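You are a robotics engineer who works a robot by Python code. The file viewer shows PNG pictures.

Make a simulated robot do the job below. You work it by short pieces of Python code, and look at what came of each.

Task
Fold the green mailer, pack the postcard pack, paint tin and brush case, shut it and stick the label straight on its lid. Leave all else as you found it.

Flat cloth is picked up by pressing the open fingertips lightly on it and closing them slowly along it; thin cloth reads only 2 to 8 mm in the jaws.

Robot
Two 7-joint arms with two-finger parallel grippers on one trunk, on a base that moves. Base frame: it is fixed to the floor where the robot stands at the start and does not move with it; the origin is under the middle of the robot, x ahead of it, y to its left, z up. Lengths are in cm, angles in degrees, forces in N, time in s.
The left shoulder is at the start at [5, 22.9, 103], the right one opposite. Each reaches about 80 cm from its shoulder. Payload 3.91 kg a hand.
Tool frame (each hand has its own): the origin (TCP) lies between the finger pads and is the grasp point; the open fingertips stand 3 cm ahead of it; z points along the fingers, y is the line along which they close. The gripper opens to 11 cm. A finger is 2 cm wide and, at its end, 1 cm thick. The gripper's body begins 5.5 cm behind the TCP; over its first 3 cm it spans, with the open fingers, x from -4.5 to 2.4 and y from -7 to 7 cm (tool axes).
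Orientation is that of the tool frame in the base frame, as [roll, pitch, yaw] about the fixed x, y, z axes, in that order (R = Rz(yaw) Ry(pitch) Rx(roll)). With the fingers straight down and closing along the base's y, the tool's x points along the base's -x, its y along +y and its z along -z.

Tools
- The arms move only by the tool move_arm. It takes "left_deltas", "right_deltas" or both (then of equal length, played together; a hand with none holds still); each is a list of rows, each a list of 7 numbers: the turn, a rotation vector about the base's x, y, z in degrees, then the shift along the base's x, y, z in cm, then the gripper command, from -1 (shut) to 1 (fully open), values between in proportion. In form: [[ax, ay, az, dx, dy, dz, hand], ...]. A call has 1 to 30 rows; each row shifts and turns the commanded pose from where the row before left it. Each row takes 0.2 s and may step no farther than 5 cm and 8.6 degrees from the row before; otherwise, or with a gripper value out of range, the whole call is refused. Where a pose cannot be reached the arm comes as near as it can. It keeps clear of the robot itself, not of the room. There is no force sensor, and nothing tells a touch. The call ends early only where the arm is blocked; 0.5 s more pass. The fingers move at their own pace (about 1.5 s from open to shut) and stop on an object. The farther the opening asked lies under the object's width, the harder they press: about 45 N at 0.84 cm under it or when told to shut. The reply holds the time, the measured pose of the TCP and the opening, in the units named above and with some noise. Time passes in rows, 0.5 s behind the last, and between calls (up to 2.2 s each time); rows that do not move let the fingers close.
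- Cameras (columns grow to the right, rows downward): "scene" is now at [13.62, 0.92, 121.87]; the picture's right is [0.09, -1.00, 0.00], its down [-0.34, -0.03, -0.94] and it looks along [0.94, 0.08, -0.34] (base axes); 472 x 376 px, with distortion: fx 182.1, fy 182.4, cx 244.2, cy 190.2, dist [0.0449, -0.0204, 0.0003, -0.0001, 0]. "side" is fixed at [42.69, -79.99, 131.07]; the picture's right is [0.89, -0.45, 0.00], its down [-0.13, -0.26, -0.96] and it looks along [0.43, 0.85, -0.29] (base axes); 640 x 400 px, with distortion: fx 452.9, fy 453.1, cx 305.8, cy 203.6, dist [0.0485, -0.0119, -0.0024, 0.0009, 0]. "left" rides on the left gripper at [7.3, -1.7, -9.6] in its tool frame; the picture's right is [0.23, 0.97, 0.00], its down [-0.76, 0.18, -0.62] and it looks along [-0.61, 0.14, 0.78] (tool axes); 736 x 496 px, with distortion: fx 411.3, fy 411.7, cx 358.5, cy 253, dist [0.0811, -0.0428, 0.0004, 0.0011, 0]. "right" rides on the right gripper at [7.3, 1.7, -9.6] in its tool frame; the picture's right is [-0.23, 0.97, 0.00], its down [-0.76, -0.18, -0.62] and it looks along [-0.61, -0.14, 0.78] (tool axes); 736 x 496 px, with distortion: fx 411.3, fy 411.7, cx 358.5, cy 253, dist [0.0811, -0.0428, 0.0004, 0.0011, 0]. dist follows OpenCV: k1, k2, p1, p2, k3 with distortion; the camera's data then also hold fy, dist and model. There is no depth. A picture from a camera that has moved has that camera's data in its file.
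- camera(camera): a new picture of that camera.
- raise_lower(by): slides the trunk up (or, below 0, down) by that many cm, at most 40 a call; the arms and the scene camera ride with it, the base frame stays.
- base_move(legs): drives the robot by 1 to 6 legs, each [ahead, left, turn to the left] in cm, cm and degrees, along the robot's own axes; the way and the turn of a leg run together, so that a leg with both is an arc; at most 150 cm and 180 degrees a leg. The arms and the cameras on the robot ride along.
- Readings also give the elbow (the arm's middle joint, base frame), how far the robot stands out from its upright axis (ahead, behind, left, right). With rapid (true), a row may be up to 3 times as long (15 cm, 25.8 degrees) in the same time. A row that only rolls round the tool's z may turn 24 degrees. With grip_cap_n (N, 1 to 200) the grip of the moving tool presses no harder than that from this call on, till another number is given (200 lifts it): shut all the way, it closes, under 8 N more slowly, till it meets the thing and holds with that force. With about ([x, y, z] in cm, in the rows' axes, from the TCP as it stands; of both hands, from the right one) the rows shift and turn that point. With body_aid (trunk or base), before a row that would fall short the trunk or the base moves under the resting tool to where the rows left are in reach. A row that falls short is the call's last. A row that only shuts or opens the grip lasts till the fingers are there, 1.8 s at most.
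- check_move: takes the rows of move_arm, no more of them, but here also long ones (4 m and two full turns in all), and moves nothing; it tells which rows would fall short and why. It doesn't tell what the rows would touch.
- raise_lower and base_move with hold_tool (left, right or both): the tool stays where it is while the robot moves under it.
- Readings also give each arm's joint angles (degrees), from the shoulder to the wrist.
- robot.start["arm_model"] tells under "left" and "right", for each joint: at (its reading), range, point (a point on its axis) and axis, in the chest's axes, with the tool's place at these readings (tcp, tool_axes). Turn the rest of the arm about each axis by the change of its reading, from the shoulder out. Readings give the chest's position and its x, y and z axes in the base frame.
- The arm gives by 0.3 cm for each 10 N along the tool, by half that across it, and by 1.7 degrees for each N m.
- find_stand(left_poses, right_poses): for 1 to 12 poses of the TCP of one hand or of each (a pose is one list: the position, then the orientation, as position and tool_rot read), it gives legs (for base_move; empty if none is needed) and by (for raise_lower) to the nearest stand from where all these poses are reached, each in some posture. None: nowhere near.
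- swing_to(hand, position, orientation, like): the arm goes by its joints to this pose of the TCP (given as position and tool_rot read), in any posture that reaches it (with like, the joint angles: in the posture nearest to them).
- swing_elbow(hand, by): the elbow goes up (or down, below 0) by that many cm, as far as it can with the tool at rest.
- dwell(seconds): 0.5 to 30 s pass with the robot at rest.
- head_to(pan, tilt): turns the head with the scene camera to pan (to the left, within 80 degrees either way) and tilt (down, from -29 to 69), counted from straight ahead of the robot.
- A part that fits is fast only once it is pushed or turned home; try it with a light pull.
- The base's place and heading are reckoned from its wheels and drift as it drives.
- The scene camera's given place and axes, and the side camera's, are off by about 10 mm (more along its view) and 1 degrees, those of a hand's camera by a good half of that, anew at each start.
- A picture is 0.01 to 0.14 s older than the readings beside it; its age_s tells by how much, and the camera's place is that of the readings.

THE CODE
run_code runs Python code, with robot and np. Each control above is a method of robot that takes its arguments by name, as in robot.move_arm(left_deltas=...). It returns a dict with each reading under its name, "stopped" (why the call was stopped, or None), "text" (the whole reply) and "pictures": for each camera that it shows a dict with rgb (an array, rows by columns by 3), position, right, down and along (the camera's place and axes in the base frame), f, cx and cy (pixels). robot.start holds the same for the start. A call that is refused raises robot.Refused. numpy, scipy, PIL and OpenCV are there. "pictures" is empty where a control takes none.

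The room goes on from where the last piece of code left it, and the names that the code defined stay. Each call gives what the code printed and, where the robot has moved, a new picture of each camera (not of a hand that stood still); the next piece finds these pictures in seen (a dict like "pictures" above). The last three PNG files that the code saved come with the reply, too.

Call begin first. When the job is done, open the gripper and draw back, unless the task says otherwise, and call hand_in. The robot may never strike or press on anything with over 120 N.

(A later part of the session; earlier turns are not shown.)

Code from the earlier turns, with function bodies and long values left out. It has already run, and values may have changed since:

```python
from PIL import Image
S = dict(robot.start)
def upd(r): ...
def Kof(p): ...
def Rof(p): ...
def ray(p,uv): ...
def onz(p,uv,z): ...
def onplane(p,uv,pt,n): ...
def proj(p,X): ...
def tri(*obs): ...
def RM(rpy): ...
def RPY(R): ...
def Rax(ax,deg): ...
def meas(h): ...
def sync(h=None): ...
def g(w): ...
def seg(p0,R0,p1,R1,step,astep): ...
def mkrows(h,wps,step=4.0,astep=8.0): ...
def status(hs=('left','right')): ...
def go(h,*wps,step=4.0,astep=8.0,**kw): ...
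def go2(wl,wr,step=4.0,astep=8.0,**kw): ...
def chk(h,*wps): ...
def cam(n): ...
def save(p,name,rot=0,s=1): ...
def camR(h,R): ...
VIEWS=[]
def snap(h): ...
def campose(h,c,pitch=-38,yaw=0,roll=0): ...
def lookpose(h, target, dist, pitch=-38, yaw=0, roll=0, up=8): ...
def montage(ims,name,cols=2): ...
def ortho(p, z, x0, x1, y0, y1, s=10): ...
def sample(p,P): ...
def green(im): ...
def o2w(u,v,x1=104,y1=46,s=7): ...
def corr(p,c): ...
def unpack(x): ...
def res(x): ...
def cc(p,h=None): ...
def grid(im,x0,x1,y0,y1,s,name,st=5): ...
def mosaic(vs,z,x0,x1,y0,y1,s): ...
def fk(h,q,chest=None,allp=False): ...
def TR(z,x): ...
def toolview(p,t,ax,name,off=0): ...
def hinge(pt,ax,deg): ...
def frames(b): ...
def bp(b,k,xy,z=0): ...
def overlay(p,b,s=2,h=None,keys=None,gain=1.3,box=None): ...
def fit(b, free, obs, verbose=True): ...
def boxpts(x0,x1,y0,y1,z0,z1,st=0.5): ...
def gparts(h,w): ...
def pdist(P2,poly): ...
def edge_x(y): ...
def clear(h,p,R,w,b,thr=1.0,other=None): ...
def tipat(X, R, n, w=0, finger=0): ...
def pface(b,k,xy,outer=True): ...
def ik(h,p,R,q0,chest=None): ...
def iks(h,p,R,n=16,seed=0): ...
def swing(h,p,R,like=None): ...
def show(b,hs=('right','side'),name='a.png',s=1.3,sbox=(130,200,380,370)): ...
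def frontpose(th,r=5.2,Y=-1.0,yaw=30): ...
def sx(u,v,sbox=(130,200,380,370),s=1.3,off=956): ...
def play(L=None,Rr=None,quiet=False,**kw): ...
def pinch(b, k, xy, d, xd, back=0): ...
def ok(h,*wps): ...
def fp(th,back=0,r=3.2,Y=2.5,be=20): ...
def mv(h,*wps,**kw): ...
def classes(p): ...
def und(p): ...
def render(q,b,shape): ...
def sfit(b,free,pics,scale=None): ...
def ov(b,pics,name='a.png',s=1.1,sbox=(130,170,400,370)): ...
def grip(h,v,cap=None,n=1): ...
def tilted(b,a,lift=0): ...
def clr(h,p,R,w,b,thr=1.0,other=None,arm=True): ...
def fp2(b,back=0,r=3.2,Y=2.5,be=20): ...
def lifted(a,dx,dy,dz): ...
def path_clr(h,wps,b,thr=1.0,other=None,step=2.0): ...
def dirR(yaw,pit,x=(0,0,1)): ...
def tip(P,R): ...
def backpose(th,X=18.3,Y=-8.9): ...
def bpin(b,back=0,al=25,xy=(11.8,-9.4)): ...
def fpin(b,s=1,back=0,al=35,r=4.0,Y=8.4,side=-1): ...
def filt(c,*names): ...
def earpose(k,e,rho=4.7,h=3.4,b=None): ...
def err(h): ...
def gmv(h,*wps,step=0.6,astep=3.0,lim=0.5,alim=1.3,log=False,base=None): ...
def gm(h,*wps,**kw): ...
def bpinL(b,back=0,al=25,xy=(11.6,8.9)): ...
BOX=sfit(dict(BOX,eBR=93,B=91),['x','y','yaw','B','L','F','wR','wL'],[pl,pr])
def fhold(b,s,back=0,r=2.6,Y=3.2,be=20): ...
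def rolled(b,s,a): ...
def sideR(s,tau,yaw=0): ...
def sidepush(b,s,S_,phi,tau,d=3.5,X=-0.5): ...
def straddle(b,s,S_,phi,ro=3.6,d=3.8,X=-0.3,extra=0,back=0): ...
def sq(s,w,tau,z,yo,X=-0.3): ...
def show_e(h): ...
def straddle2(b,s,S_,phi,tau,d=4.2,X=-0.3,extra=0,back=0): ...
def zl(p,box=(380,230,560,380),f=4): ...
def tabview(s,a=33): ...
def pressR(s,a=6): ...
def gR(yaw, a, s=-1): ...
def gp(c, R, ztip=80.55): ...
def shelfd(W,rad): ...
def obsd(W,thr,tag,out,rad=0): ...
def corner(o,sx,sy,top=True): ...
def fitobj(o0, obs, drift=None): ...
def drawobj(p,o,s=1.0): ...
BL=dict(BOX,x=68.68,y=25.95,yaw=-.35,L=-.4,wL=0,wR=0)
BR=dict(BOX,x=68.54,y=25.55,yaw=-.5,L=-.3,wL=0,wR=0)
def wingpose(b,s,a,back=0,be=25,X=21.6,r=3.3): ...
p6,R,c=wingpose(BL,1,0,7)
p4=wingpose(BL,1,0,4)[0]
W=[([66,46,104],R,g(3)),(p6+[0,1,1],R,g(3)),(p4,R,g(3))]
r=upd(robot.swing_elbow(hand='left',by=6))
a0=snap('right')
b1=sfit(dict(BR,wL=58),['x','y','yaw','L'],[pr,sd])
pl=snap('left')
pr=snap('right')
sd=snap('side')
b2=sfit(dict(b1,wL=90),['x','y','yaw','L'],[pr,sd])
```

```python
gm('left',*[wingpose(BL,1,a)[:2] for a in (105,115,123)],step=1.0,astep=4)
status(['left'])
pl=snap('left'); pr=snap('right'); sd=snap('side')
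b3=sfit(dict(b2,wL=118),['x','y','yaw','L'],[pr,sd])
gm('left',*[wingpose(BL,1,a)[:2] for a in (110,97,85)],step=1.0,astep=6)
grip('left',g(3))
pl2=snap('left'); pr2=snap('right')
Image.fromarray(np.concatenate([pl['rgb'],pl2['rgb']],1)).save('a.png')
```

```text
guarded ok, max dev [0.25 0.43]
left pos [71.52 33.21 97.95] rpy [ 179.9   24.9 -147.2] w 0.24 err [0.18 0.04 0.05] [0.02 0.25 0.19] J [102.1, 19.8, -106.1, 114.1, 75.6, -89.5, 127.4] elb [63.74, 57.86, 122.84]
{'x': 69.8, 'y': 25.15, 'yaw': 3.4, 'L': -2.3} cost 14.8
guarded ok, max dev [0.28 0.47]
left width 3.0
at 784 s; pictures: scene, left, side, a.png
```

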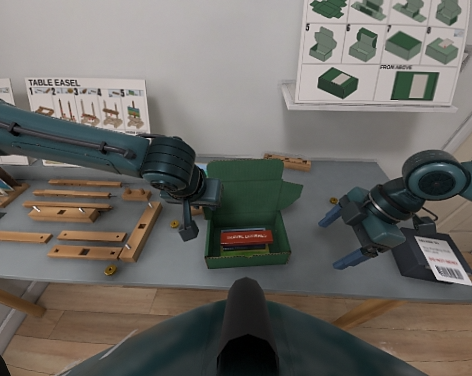

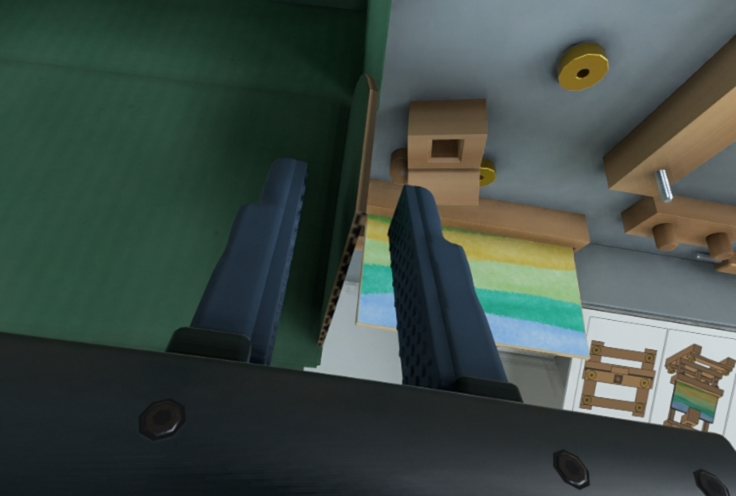

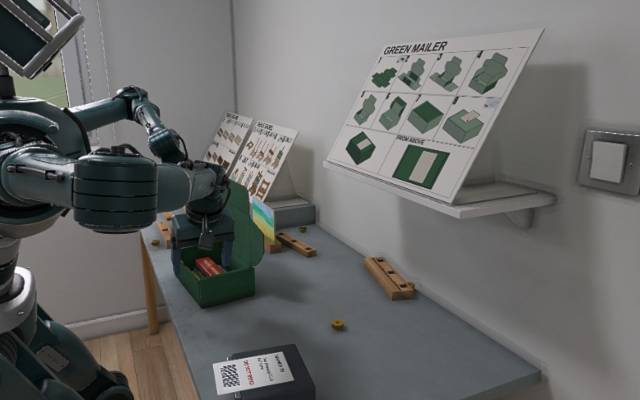

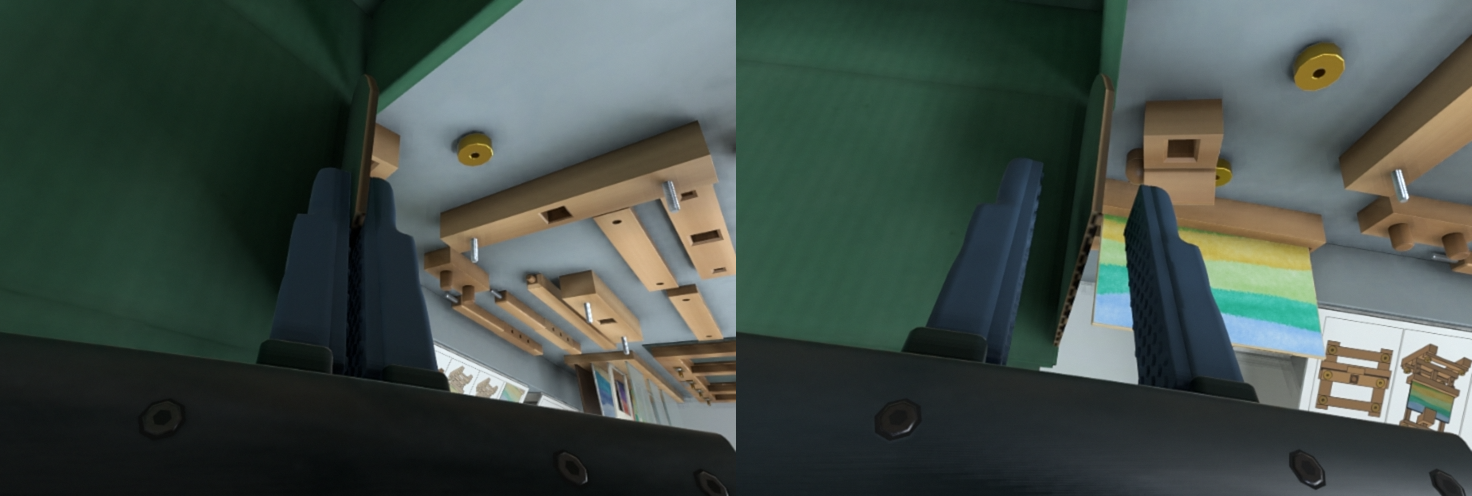

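```python
p,R,c=wingpose(BL,1,85,4); gm('left',(p,R),step=1.2)
mv('left',(wingpose(BL,1,85,7)[0]+[0,2,0],R),([63,44,103],wingpose(BL,1,40)[1]),([63,45,97],gR(0,20,1),g(9)))
mv('right',([65,8,99],gR(0,12),g(9)))
pl=snap('left'); pr=snap('right'); sd=snap('side')
b4=sfit(dict(b3,wL=81),['x','y','yaw','L','wR'],[pr,sd]); b5=sfit(b4,['x','y','yaw','L','wL'],[pl,sd])
Image.fromarray(np.concatenate([overlay(pl,b5,1.1),overlay(pr,b4,1.1)],1)).save('a.png')
```

```text
guarded ok, max dev [0.26 0.43]
left pos [63.14 45.1  97.13] rpy [-179.8   19.8   90. ] w 9.0 err [0.14 0.1  0.13] [ 0.2   0.19 -0.07] J [101.2, 67.3, -108.4, 131.1, 97.9, -63.7, -29.9] elb [48.12, 76.87, 119.74]
right pos [64.9   7.94 99.26] rpy [-179.8   12.1  -90.1] w 8.98 err [-0.1  -0.06  0.26] [ 0.1  -0.2  -0.14] J [106.7, 59.7, -108.7, 128.0, 99.0, -70.5, -24.5] elb [51.42, -22.63, 122.02]
{'x': 69.94, 'y': 25.18, 'yaw': 4.03, 'L': -1.7, 'wR': -0.6} cost 17.6
{'x': 70.22, 'y': 25.76, 'yaw': 4.92, 'L': 1.04, 'wL': 84.66} cost 12.1
at 790 s; pictures: scene, right, left, side, a.png
```

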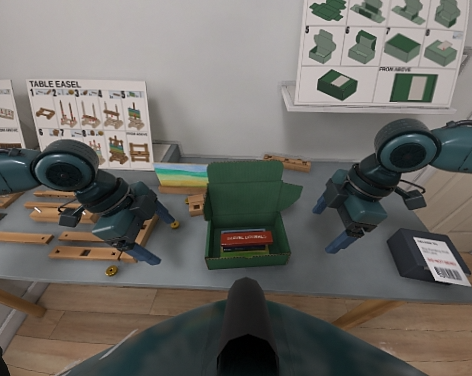

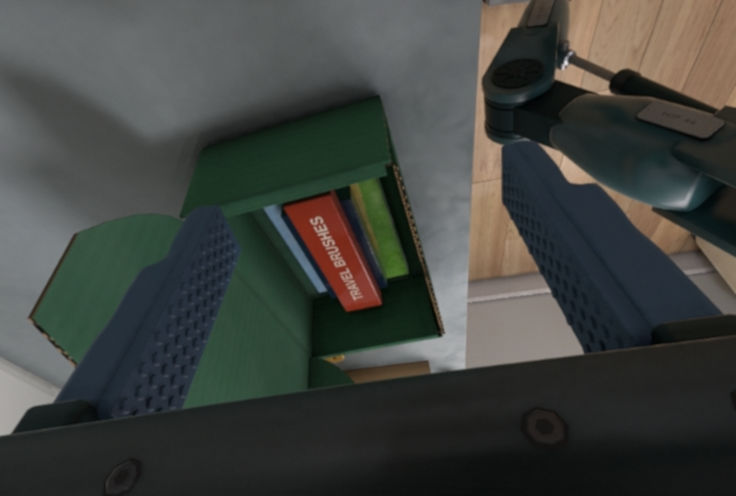

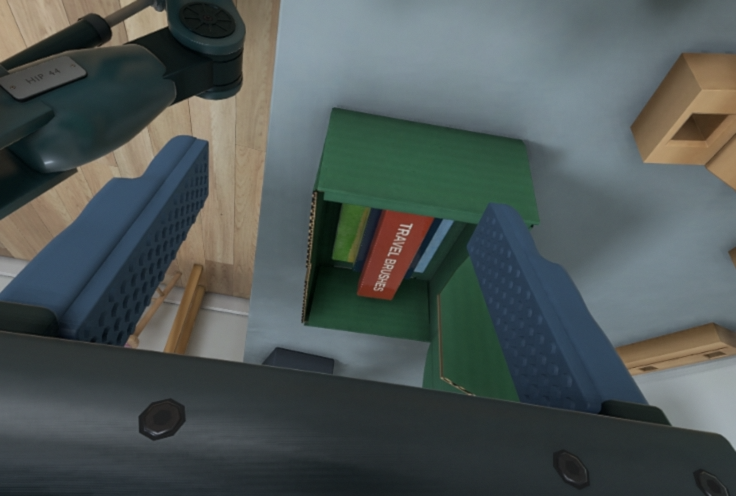

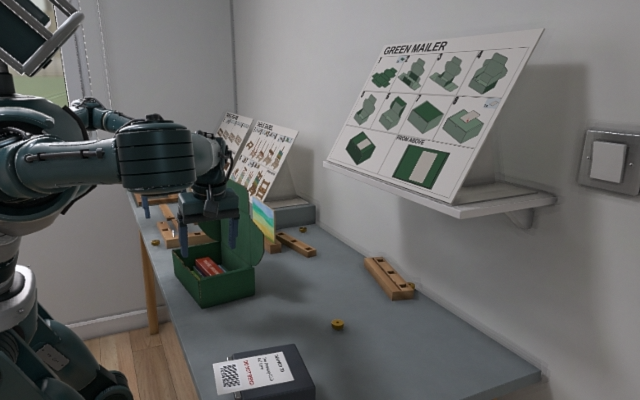

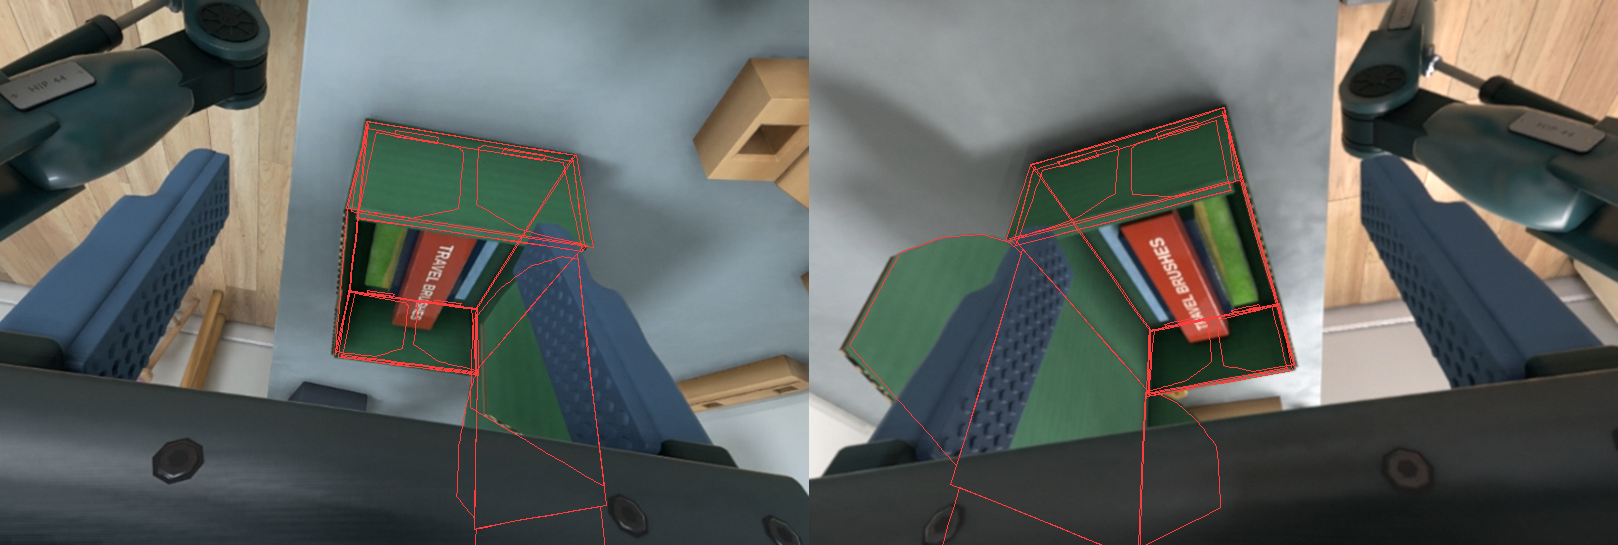

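```python
BR=dict(b4,yaw=4.3,y=25.3,wR=-.5,wL=81,L=-1.7)
p6,R,c=wingpose(BR,-1,0,7); p4=wingpose(BR,-1,0,4)[0]
W=[([68,4,104],R,g(3)),(p6+[0,-1,1],R,g(3)),(p4,R,g(3))]; path_clr('right',W,BR,1.2)
mv('right',*W,step=2.5); grip('right',g(3))
pl=snap('left'); pr=snap('right'); ov(BR,[pl,pr])
```

```text
right {}
right pos [ 77.59   9.98 101.66] rpy [179.8  25.2 -85.6] w 3.0 err [0.01 0.13 0.13] [0.18 0.21 0.18] J [100.7, 48.3, -102.7, 96.3, 116.3, -68.3, -52.2] elb [56.26, -18.6, 121.77]
right width 3.0
at 793 s; pictures: scene, right, side, a.png
```

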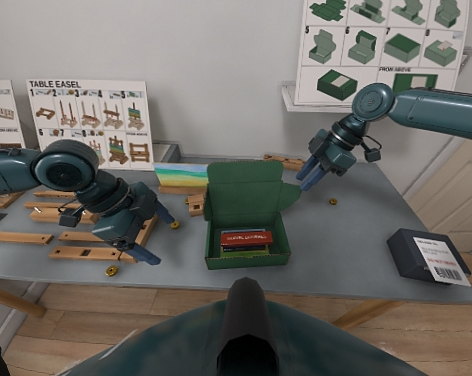

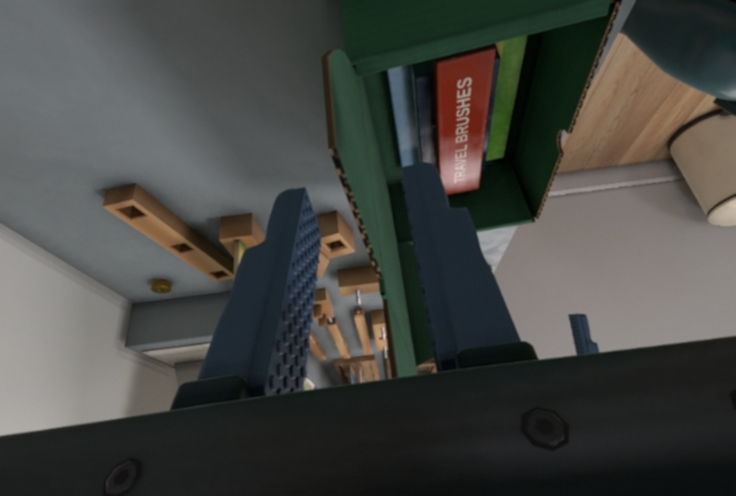

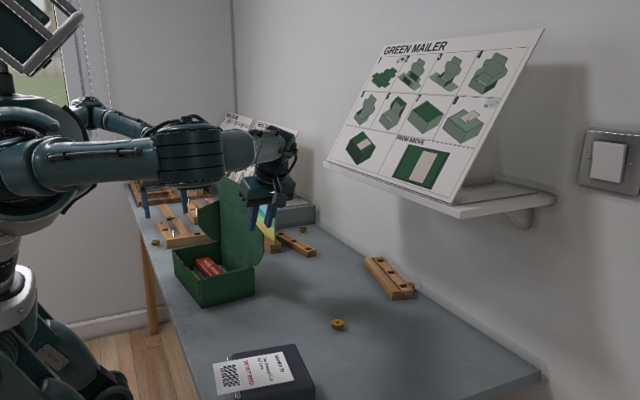

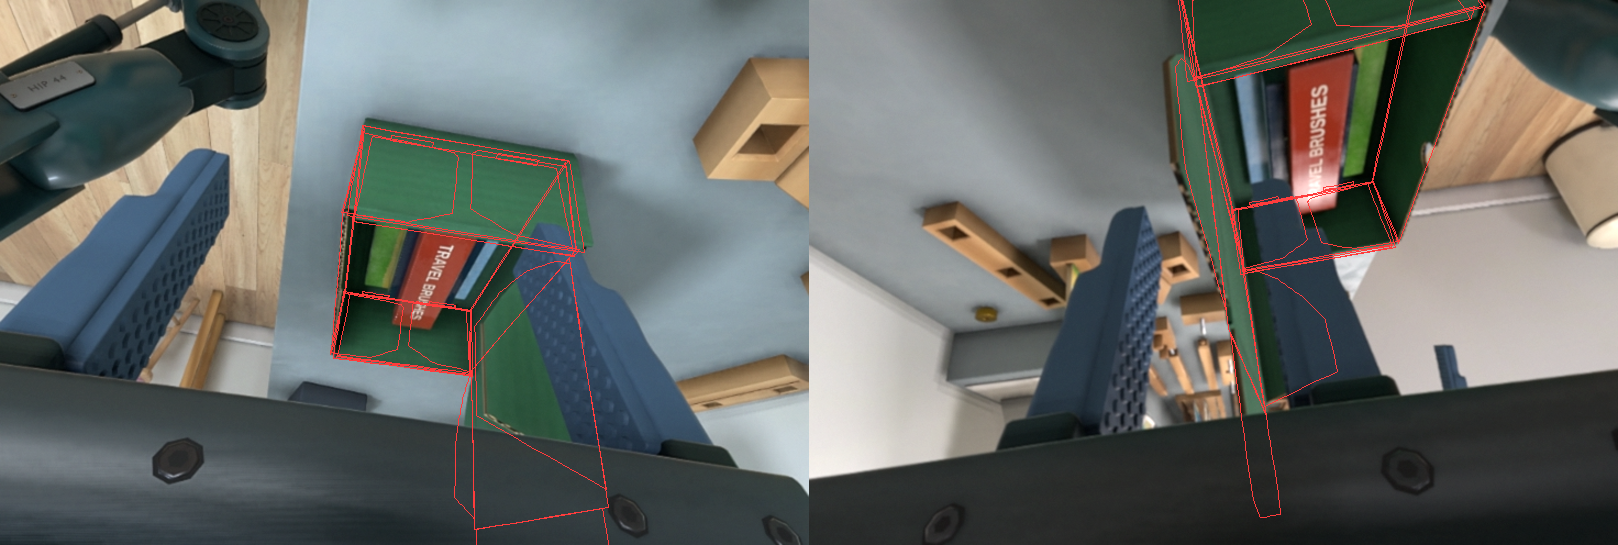

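```python
BR['x']+=.1
gm('right',wingpose(BR,-1,0)[:2],step=1.0)
grip('right',-1,cap=20)
gm('right',*[wingpose(BR,-1,a)[:2] for a in (10,20,30,40,50,60,70,80,90,95)],step=1.0,astep=5)
status(['right'])
pl=snap('left'); pr=snap('right'); sd=snap('side')
b2=sfit(dict(b5,wR=91,wL=81,yaw=1,x=71),['x','y','yaw','L'],[pl,sd]); ov(b2,[pl,pr])
```

```text
guarded ok, max dev [0.23 0.35]
right width 0.19
guarded ok, max dev [0.33 0.35]
right pos [72.53 16.26 97.93] rpy [179.9  24.9 179.3] w 0.26 err [-0.11  0.11  0.03] [0.09 0.12 0.04] J [105.6, 33.4, -111.3, 122.5, 68.5, -72.9, 94.7] elb [60.54, -12.38, 123.82]
{'x': 71.19, 'y': 26.3, 'yaw': -0.89, 'L': -0.06} cost 13.4
at 809 s; pictures: scene, right, side, a.png
```

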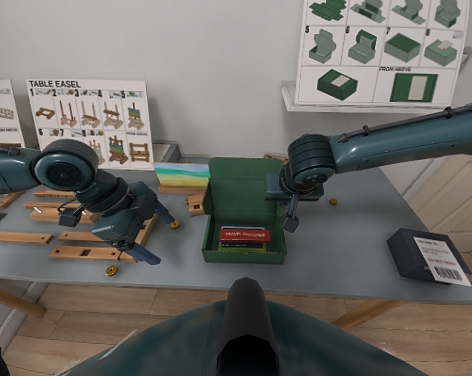

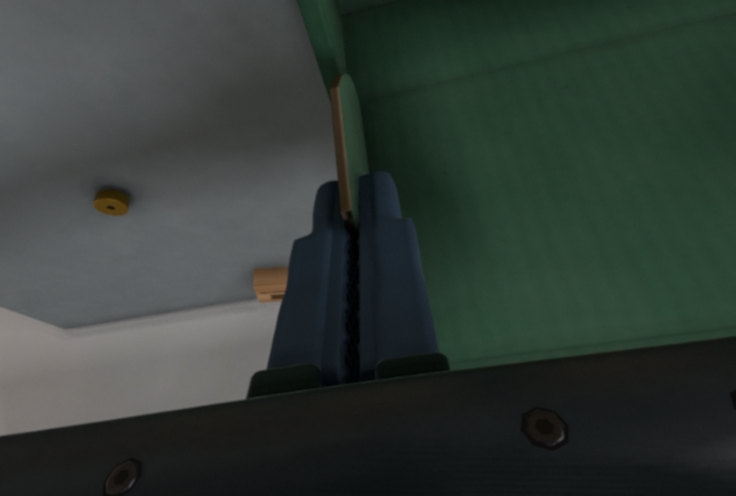

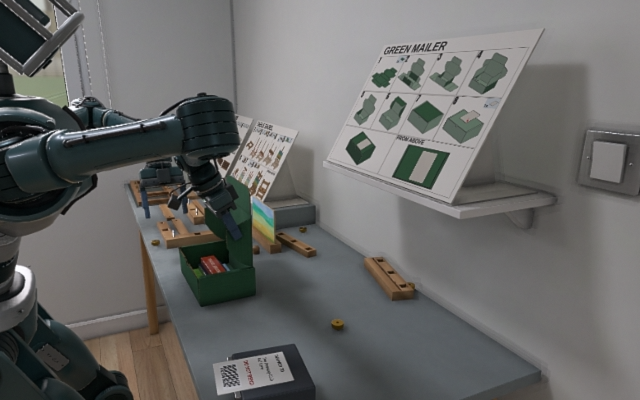

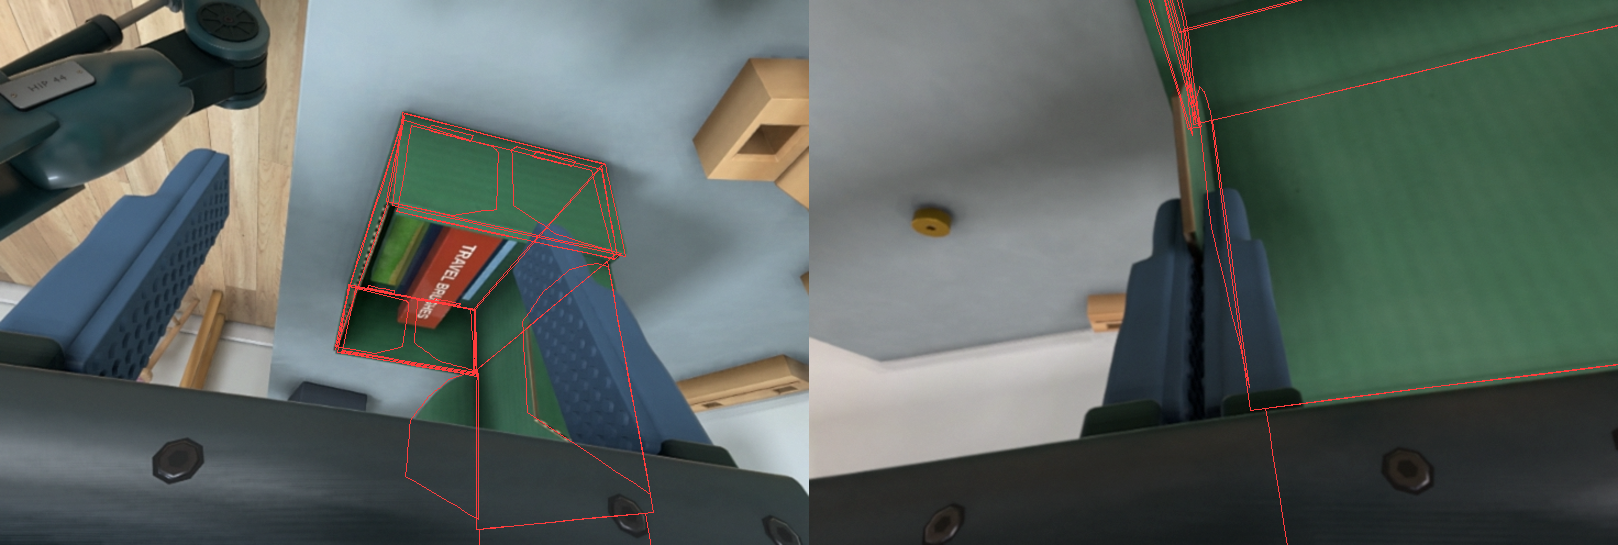

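```python
gm('right',*[wingpose(BR,-1,a)[:2] for a in (105,115,125)],step=1.0,astep=4)
status(['right'])
gm('right',*[wingpose(BR,-1,a)[:2] for a in (112,100,87)],step=1.0,astep=6)
a=snap('right'); grip('right',g(3)); a2=snap('right')
p,R,c=wingpose(BR,-1,87,4); gm('right',(p,R),step=1.2)
mv('right',(wingpose(BR,-1,87,7)[0]+[0,-2,0],R),([64,8,103],wingpose(BR,-1,40)[1]),([65,8,98],gR(0,16),g(9)))
pl=snap('left'); pr=snap('right'); sd=snap('side')
c=dict(b2,wL=81,wR=81)
b4=sfit(c,['x','y','yaw','L','wR'],[pr,sd]); b5=sfit(c,['x','y','yaw','L','wL'],[pl,sd])
Image.fromarray(np.concatenate([overlay(pl,b5,1.1),overlay(pr,b4,1.1)],1)).save('a.png')
Image.fromarray(np.concatenate([a['rgb'],a2['rgb']],1)).save('b.png')
```

```text
guarded ok, max dev [0.34 0.43]
right pos [73.35 18.38 98.17] rpy [-179.8   24.7  149.3] w 0.26 err [ 0.07 -0.04  0.27] [-0.    0.37 -0.08] J [104.3, 21.2, -108.7, 112.4, 76.0, -85.6, 122.6] elb [63.09, -6.0, 123.81]
guarded ok, max dev [0.28 0.41]
right width 3.04
guarded ok, max dev [0.22 0.36]
right pos [65.01  7.9  98.3 ] rpy [-179.8   16.   -89.7] w 8.99 err [ 0.01 -0.1   0.3 ] [ 0.   -0.19  0.24] J [106.1, 61.9, -111.0, 127.9, 99.1, -65.7, -27.9] elb [50.48, -23.0, 121.5]
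{'x': 71.26, 'y': 25.39, 'yaw': -3.02, 'L': 0.55, 'wR': 91.44} cost 15.3
{'x': 71.44, 'y': 26.42, 'yaw': -1.75, 'L': 0.3, 'wL': 87.4} cost 13.4
at 826 s; pictures: scene, right, side, a.png, b.png
```

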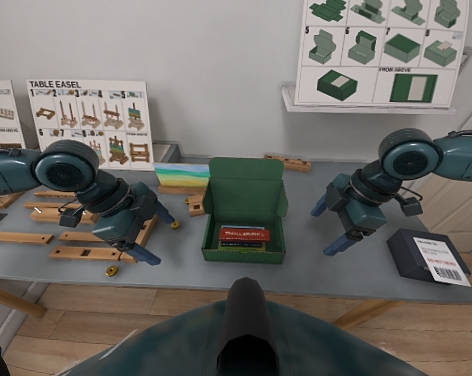

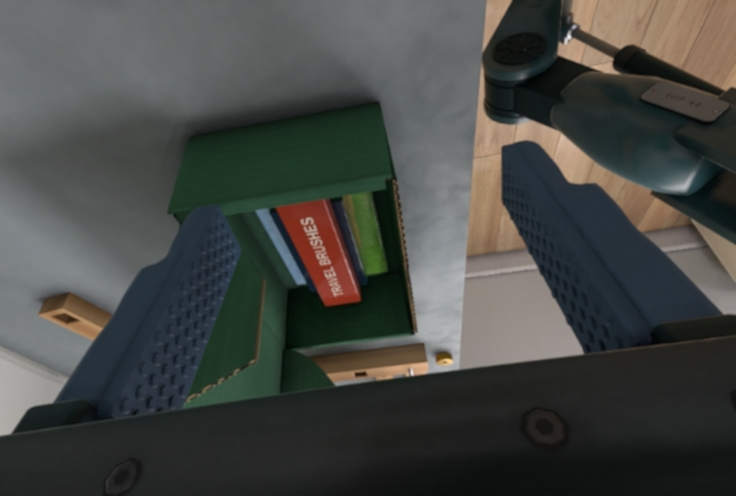

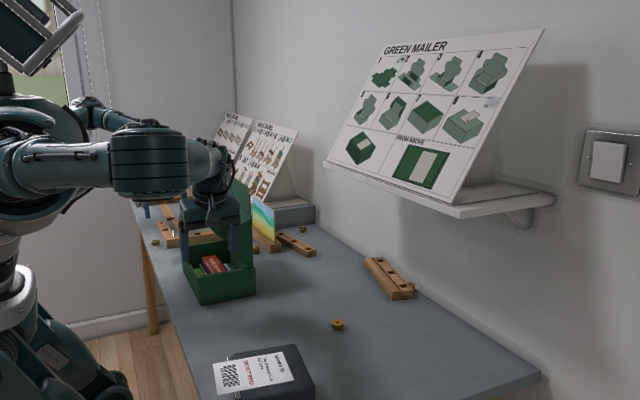

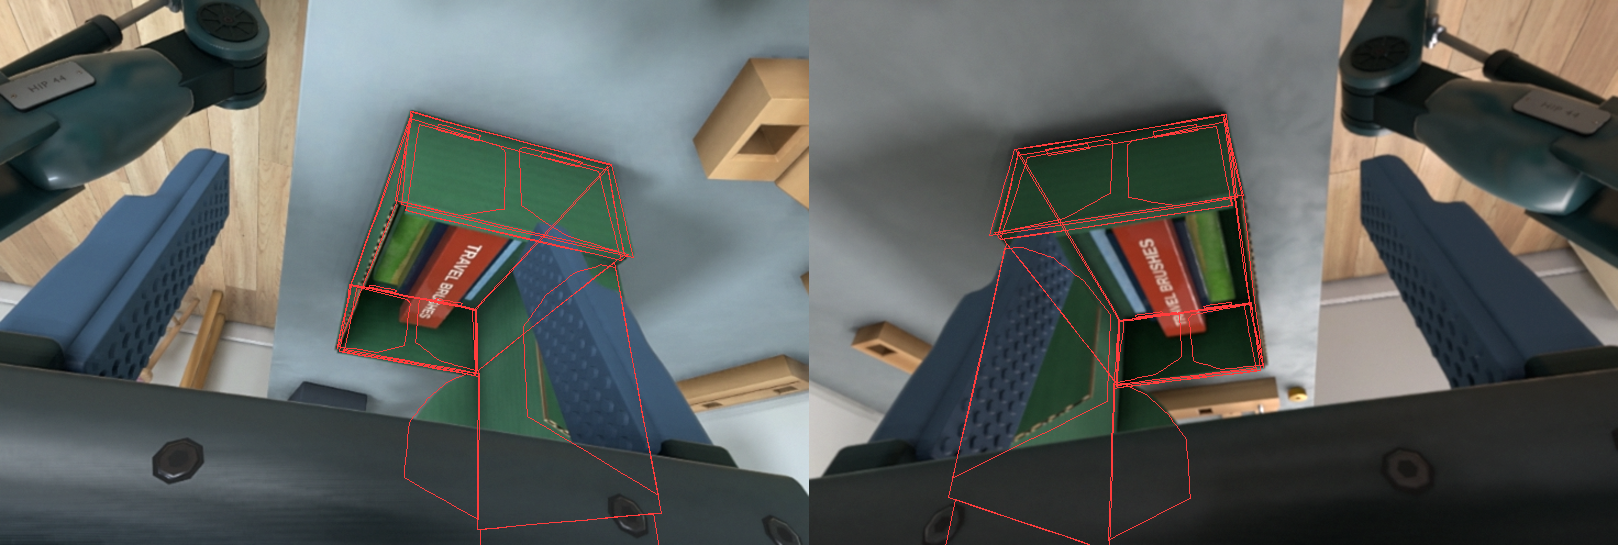

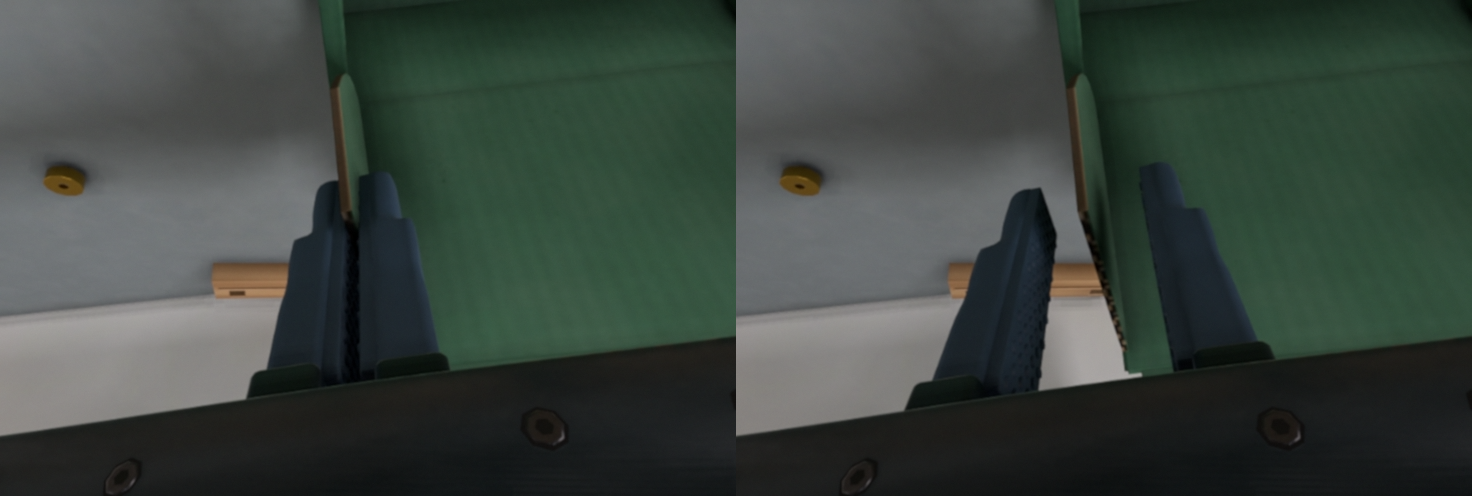

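```python
c=dict(b2,wL=80,wR=80,x=71.35,y=25.9,yaw=-2.3)
b6=sfit(c,['x','y','z','yaw','L'],[pl,pr,sd])
BOX.update(b6,z=80.35,wL=80,wR=80)
def flappin(b,L,T,back=0,a=3.7,Y=7.3,be=0,camd=-1):
    c=dict(b,L=L,T=T); t=np.radians(be)
    p,R=pinch(c,'T',(26.77+a,-Y),(-np.sin(t),np.cos(t)),(camd,0),back); return p,R,c
fs=[(0,0),(10,20),(20,40),(30,55),(40,70),(50,82),(58,92)]
for camd in (-1,1):
  for be in (0,15):
    sol=iks('right',*flappin(BOX,30,55,be=be,camd=camd)[:2],10)
    print('camd',camd,'be',be,[ (s_[0],s_[1].tolist()) for s_ in sol[:4]])
print(S['right_joint angles'])
```

```text
{'x': 71.46, 'y': 25.92, 'z': 79.84, 'yaw': -2.59, 'L': -0.27} cost 24.7
camd -1 be 0 [(32, [66.0, 64.0, -98.0, 112.0, 8.0, 41.0, -34.0]), (32, [27.0, 59.0, -51.0, 112.0, -26.0, 44.0, -6.0]), (32, [71.0, 64.0, -105.0, 112.0, 12.0, 41.0, -38.0]), (13, [90.0, 60.0, -128.0, 112.0, -151.0, -45.0, 128.0])]
camd -1 be 15 [(21, [77.0, 68.0, -117.0, 123.0, -136.0, -29.0, 109.0]), (21, [54.0, 70.0, -90.0, 123.0, 25.0, 23.0, -54.0]), (21, [4.0, 55.0, -29.0, 123.0, -46.0, 29.0, 8.0]), (21, [58.0, 70.0, -95.0, 123.0, 28.0, 24.0, -57.0])]
camd 1 be 0 [(31, [12.0, 48.0, -28.0, 112.0, 133.0, -53.0, 10.0]), (30, [71.0, 64.0, -105.0, 112.0, 12.0, 41.0, 142.0]), (22, [87.0, 61.0, -125.0, 112.0, 26.0, 44.0, 131.0]), (17, [52.0, 64.0, -82.0, 112.0, -3.0, 40.0, 155.0])]
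camd 1 be 15 [(21, [73.0, 68.0, -112.0, 123.0, 41.0, 27.0, 112.0]), (21, [78.0, 68.0, -117.0, 123.0, -135.0, -29.0, -71.0]), (21, [34.0, 68.0, -67.0, 123.0, 3.0, 22.0, 145.0]), (21, [58.0, 70.0, -94.0, 123.0, 28.0, 24.0, 123.0])]
[106.1, 61.9, -111.0, 127.9, 99.1, -65.7, -27.9]
at 826 s; pictures: none, as the robot has not moved
```

```python
BOX.update(x=71.4,y=25.9,yaw=-2.5,L=0)
for camd,q0 in ((-1,[66,64,-98,112,8,41,-34]),(1,[12,48,-28,112,133,-53,10]),(-1,[12,48,-28,112,133,-53,-170])):
    print('camd',camd)
    for order in (fs[3::-1],fs[3:]):
        q=np.array(q0,float); rows=[]
        for L,T in order:
            p,R,c=flappin(BOX,L,T,camd=camd); q,e=ik('right',p,R,q); pts=fk('right',q,allp=True)[2]
            o={k:v for k,v in clear('right',p,R,.25,c,1.2).items() if ':T' not in k}
            for k,P in gparts('right',.25).items(): obsd(P@R.T+p,2,k,o)
            obsd(np.linspace(pts[3],pts[5],12),2,'arm',o,4.5)
            print('  ',(L,T),p.round(1),q.round().astype(int),round(e,1),'elb',pts[3].round(),o)
```

```text
camd -1
   (30, 55) [66.9 15.8 98.6] [ 66  64 -98 112   8  41 -34] 0.0 elb [ 48. -24. 111.] {}
   (20, 40) [ 69.3  15.7 101.2] [  75   63 -104  110   11   42   -7] 0.0 elb [ 50. -23. 113.] {}
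   (10, 20) [ 72.8  15.5 103.2] [  85   59 -110  104   16   45   25] 0.0 elb [ 52. -22. 115.] {}
   (0, 0) [ 76.9  15.3 104. ] [  91   53 -116   95   22   51   54] 0.0 elb [ 55. -20. 117.] {}
   (30, 55) [66.9 15.8 98.6] [ 66  64 -98 112   8  41 -34] 0.0 elb [ 48. -24. 111.] {}
   (40, 70) [65.3 15.9 95.7] [ 56  64 -93 111   4  41 -61] 0.0 elb [ 47. -24. 109.] {'f+:wR': 1.05}
   (50, 82) [64.5 15.9 92.8] [ 48  63 -88 109   1  42 -85] 0.0 elb [ 47. -23. 107.] {'f+:wR': 0.44}
   (58, 92) [64.4 15.9 90.6] [  43   60  -84  105   -2   44 -103] 0.0 elb [ 46. -23. 105.] {'f+:wR': 0.06}
camd 1
   (30, 55) [66.9 15.8 98.6] [ 12  48 -28 112 134 -53  10] 0.0 elb [ 41. -19.  97.] {}
   (20, 40) [ 69.3  15.7 101.2] [ 21  50 -34 110 138 -51  36] 0.0 elb [ 44. -20.  99.] {}
   (10, 20) [ 72.8  15.5 103.2] [ 33  51 -41 104 143 -51  66] 0.0 elb [ 47. -20. 101.] {}
   (0, 0) [ 76.9  15.3 104. ] [ 43  48 -49  95 148 -54  94] 0.0 elb [ 50. -19. 103.] {}
   (30, 55) [66.9 15.8 98.6] [ 12  48 -28 112 134 -53  10] 0.0 elb [ 41. -19.  97.] {}
   (40, 70) [65.3 15.9 95.7] [  4  44 -23 111 129 -56 -17] 0.0 elb [ 38. -18.  95.] {'f-:wR': 1.05}
   (50, 82) [64.5 15.9 92.8] [  0  39 -20 108 125 -60 -41] 0.0 elb [ 36. -16.  93.] {'f-:wR': 0.44}
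   (58, 92) [64.4 15.9 90.6] [ -2  35 -18 105 122 -64 -61] 0.0 elb [ 36. -14.  92.] {'f-:wR': 0.06}
camd -1
   (30, 55) [66.9 15.8 98.6] [  12   48  -28  112  134  -53 -170] 0.0 elb [ 41. -19.  97.] {}
   (20, 40) [ 69.3  15.7 101.2] [  21   50  -34  110  138  -51 -144] 0.0 elb [ 44. -20.  99.] {}
   (10, 20) [ 72.8  15.5 103.2] [  33   51  -41  104  143  -51 -114] 0.0 elb [ 47. -20. 101.] {}
   (0, 0) [ 76.9  15.3 104. ] [ 43  48 -49  95 148 -54 -86] 0.0 elb [ 50. -19. 103.] {}
   (30, 55) [66.9 15.8 98.6] [  12   48  -28  112  134  -53 -170] 0.0 elb [ 41. -19.  97.] {}
   (40, 70) [65.3 15.9 95.7] [   2   -3   14  114   90 -103 -172] 6.3 elb [37.  4. 87.] {'f+:wR': 1.05}
   (50, 82) [64.5 15.9 92.8] [   1   41  -19  128   90  -51 -172] 26.4 elb [ 37. -16.  94.] {'f+:wR': 0.44}
   (58, 92) [64.4 15.9 90.6] [  44   61  -87  105    0   44 -105] 0.0 elb [ 46. -23. 106.] {'f+:wR': 0.06}
at 826 s; pictures: none, as the robot has not moved
```

```python
mv('left',([68,49,96],gR(0,26,1),g(11)))
mv('right',([64,-10,110],gR(0,30),g(3)))
p,R,c=flappin(BOX,0,0,back=7)
pm=np.array([70,-4,112.]); q,e=ik('right',pm,R,np.array([91,53,-116,95,22,51,54.])); print(q.round(),e)
swing('right',pm,R,like=q)
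```

```text
left pos [68.12 49.07 96.16] rpy [-179.8   25.8   90.2] w 10.99 err [0.12 0.07 0.16] [0.2  0.18 0.11] J [98.0, 70.2, -108.1, 117.7, 107.3, -61.4, -49.5] elb [46.95, 77.48, 118.81]
right pos [ 64.02 -10.02 110.24] rpy [-179.7   30.1  -90. ] w 5.81 err [ 0.02 -0.02  0.24] [ 0.1  -0.26 -0.15] J [114.0, 90.7, -96.9, 110.2, 123.8, -93.8, -64.6] elb [36.35, -27.67, 118.29]
[ 102.   83. -113.   96.    3.   76.   76.] 0.0005600416401876059
right pos [ 69.86  -3.94 111.95] rpy [-90.1  88.4  -2.7] w 2.99 err [-0.14  0.06 -0.05] [ 0.    0.12 -0.1 ] J [102.7, 83.7, -112.6, 96.1, 2.9, 75.5, 78.0] elb [39.76, -27.53, 117.05]
at 833 s; pictures: scene, right, left, side
```

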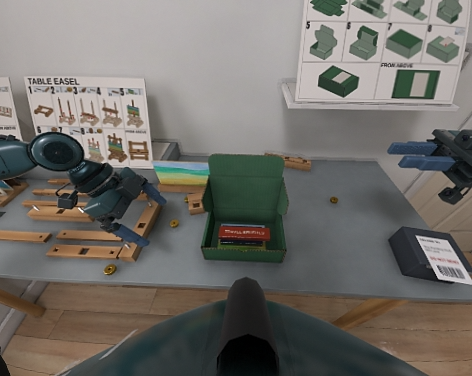

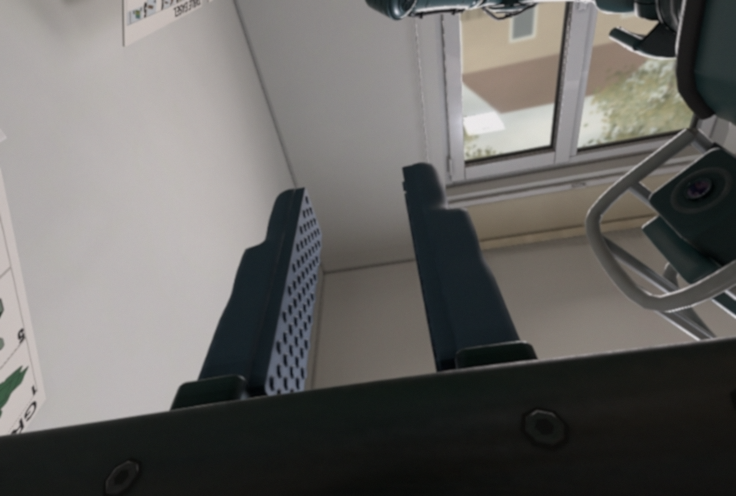

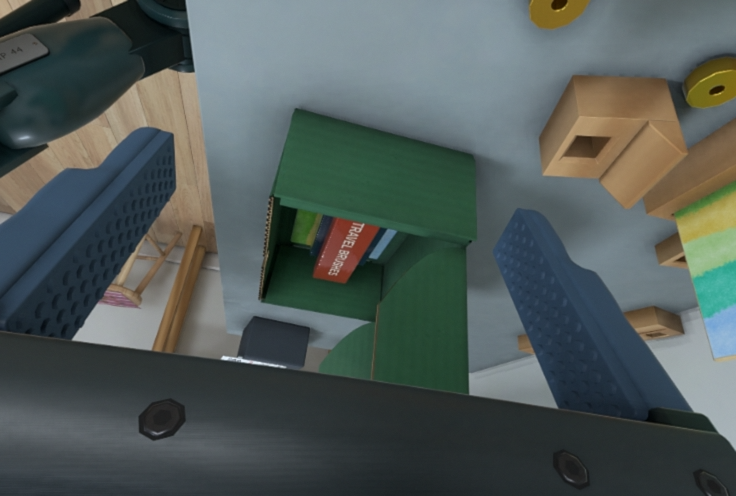

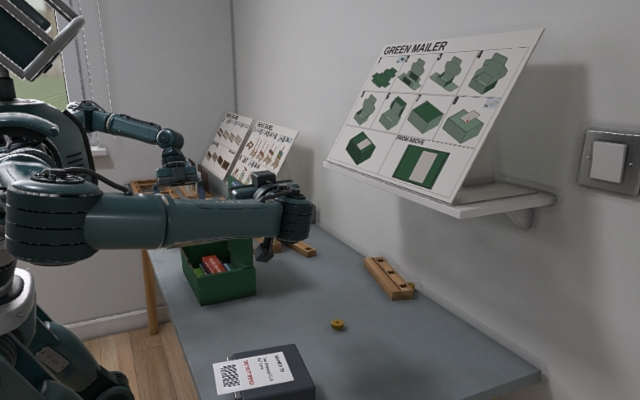

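```python
A=3.9; YY=7.4
p,R,c=flappin(BOX,0,0,back=7,a=A,Y=YY); p3=flappin(BOX,0,0,back=2.8,a=A,Y=YY)[0]
W=[(p,R,g(3)),(p3,R)]; path_clr('right',W,BOX,1.2)
print(ok('right',*W,*[flappin(BOX,L,T,a=A,Y=YY)[:2] for L,T in [(0,0),(10,20),(20,40),(30,55),(40,70),(50,80),(58,86)]]))
mv('right',*W,step=2.5)
pl=snap('left'); pr=snap('right'); ov(BOX,[pl,pr])
```

```text
right {}
True
right pos [ 76.85  12.37 104.31] rpy [-91.1  88.2  -3.6] w 2.99 err [ 0.07 -0.08  0.06] [-0.04 -0.08 -0.  ] J [88.5, 57.6, -111.0, 94.2, 14.9, 53.6, 60.3] elb [52.73, -22.05, 115.66]
at 835 s; pictures: scene, right, side, a.png
```

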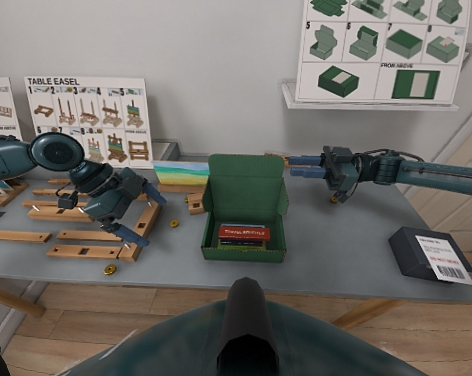

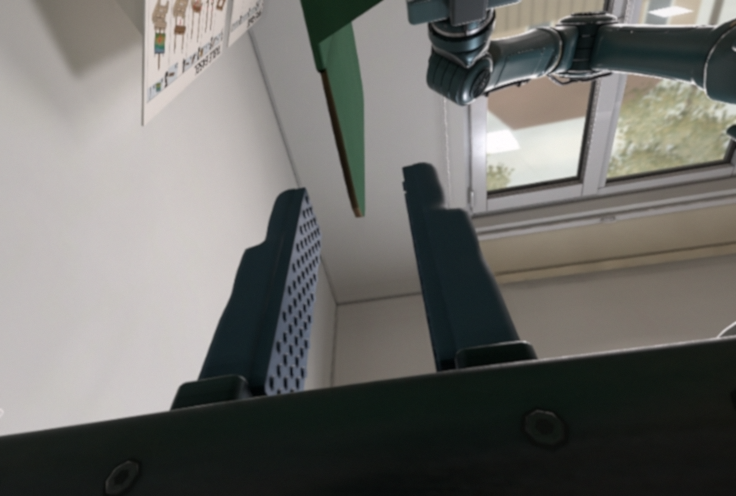

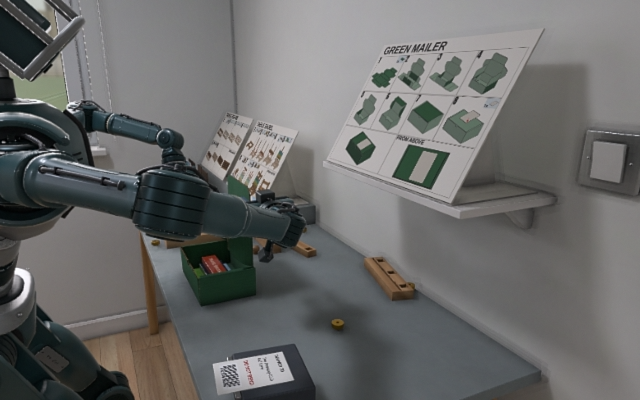

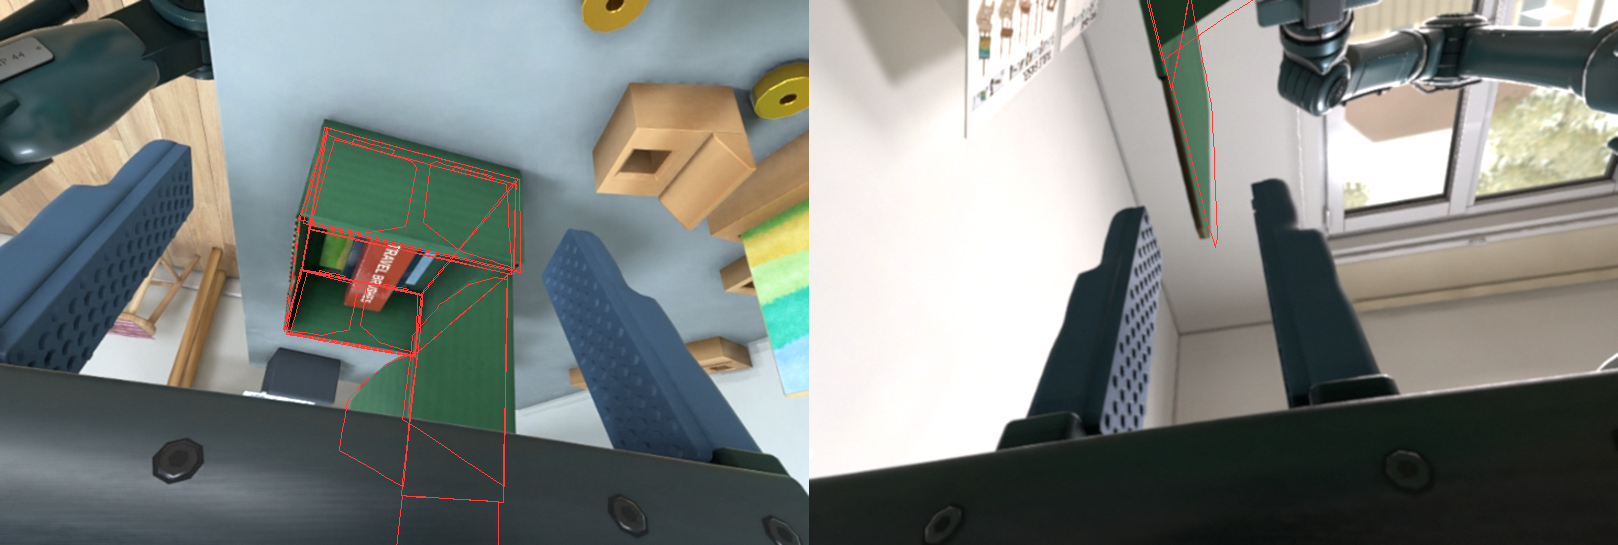

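```python
BP=dict(BOX,z=80.25)
fp=lambda L,T,back=0: flappin(BP,L,T,back=back,a=A,Y=YY)
gm('right',fp(-.5,0)[:2],step=1.0)
grip('right',-1,cap=25)
gm('right',*[fp(L,T)[:2] for L,T in [(4,8),(8,16),(12,24),(16,31),(20,38),(25,46)]],step=1.0,astep=6)
status(['right'])
pl=snap('left'); pr=snap('right'); sd=snap('side'); ov(fp(25,46)[2],[pl,sd])
```

```text
guarded ok, max dev [0.22 0.29]
right width 0.19
guarded ok, max dev [0.42 0.57]
right pos [ 67.94  15.59 100.43] rpy [-89.6  17.   -2.5] w 0.18 err [ 0.11 -0.06  0.41] [ 0.37 -0.3  -0.12] J [66.6, 65.3, -94.5, 112.5, 5.0, 40.8, -14.2] elb [48.05, -24.02, 111.28]
at 848 s; pictures: scene, right, side, a.png
```

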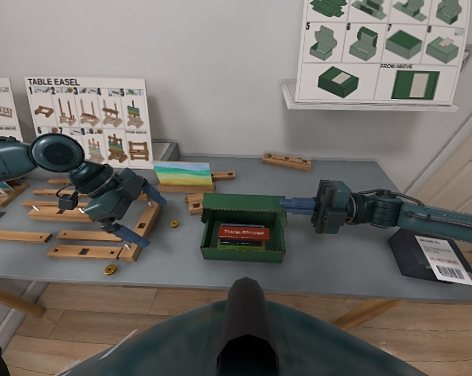

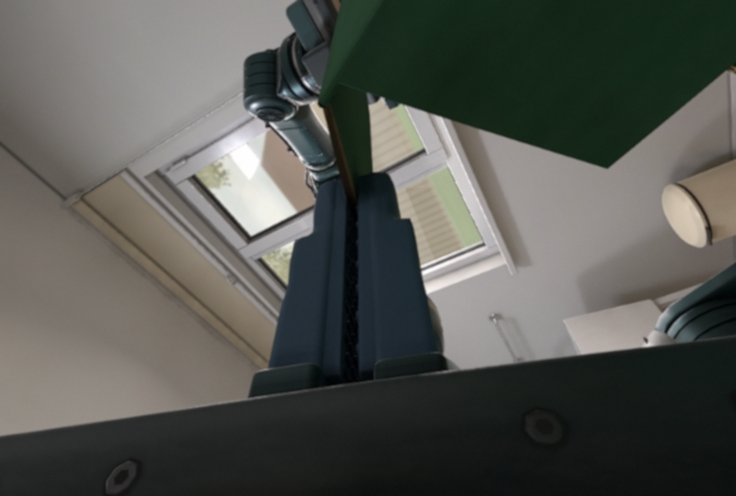

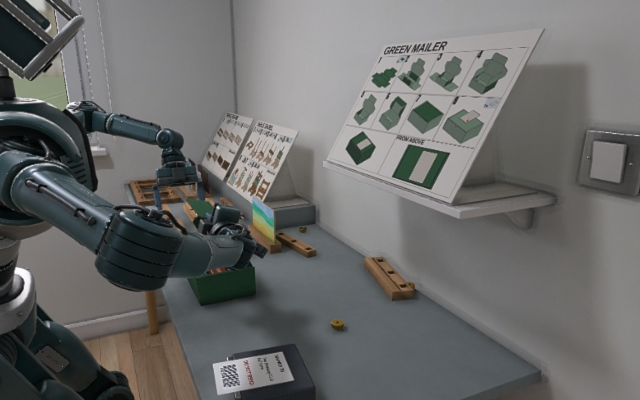

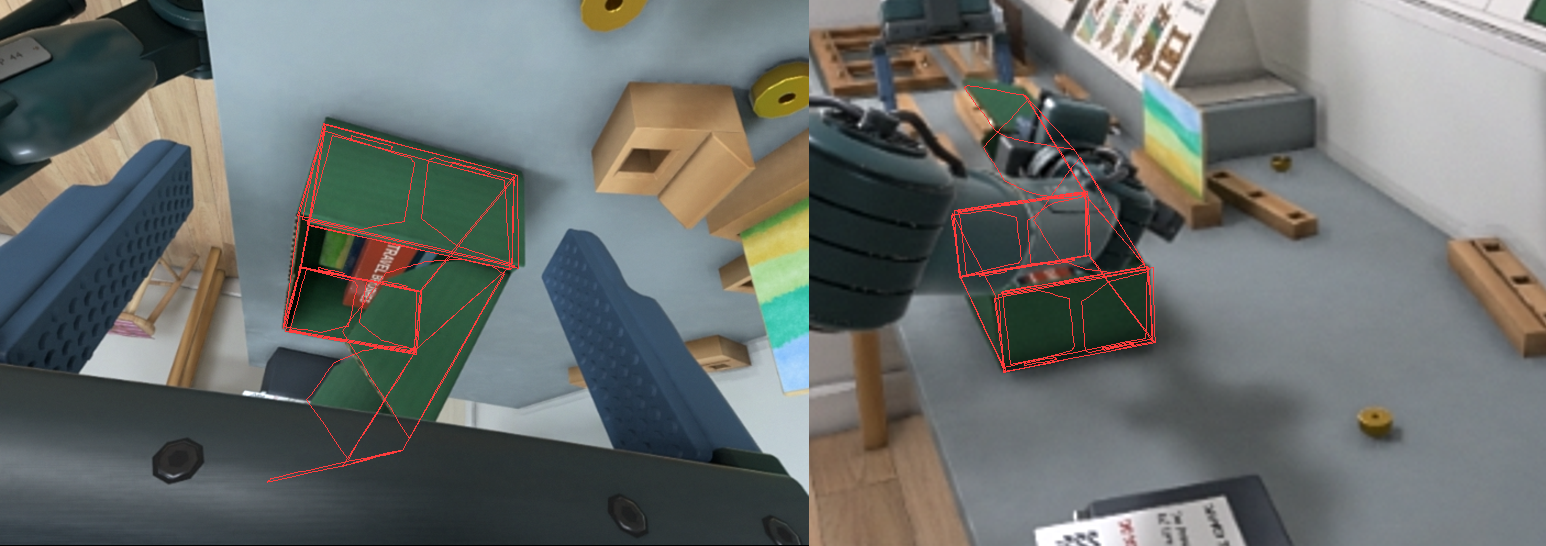

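```python
prev=[v for v in VIEWS if v['h']=='left'][-2]
Image.fromarray(np.concatenate([zl(prev,(250,100,500,400),3.2),zl(pl,(250,100,500,400),3.2)],1)).save('a.png')
b7=sfit(fp(25,46)[2],['x','y','z','yaw','pitch','L'],[pl,sd])
```

```text
{'x': 71.47, 'y': 26.5, 'z': 80.4, 'yaw': -2.75, 'pitch': 0.31, 'L': 23.5} cost 14.7
at 848 s; pictures: a.png
```

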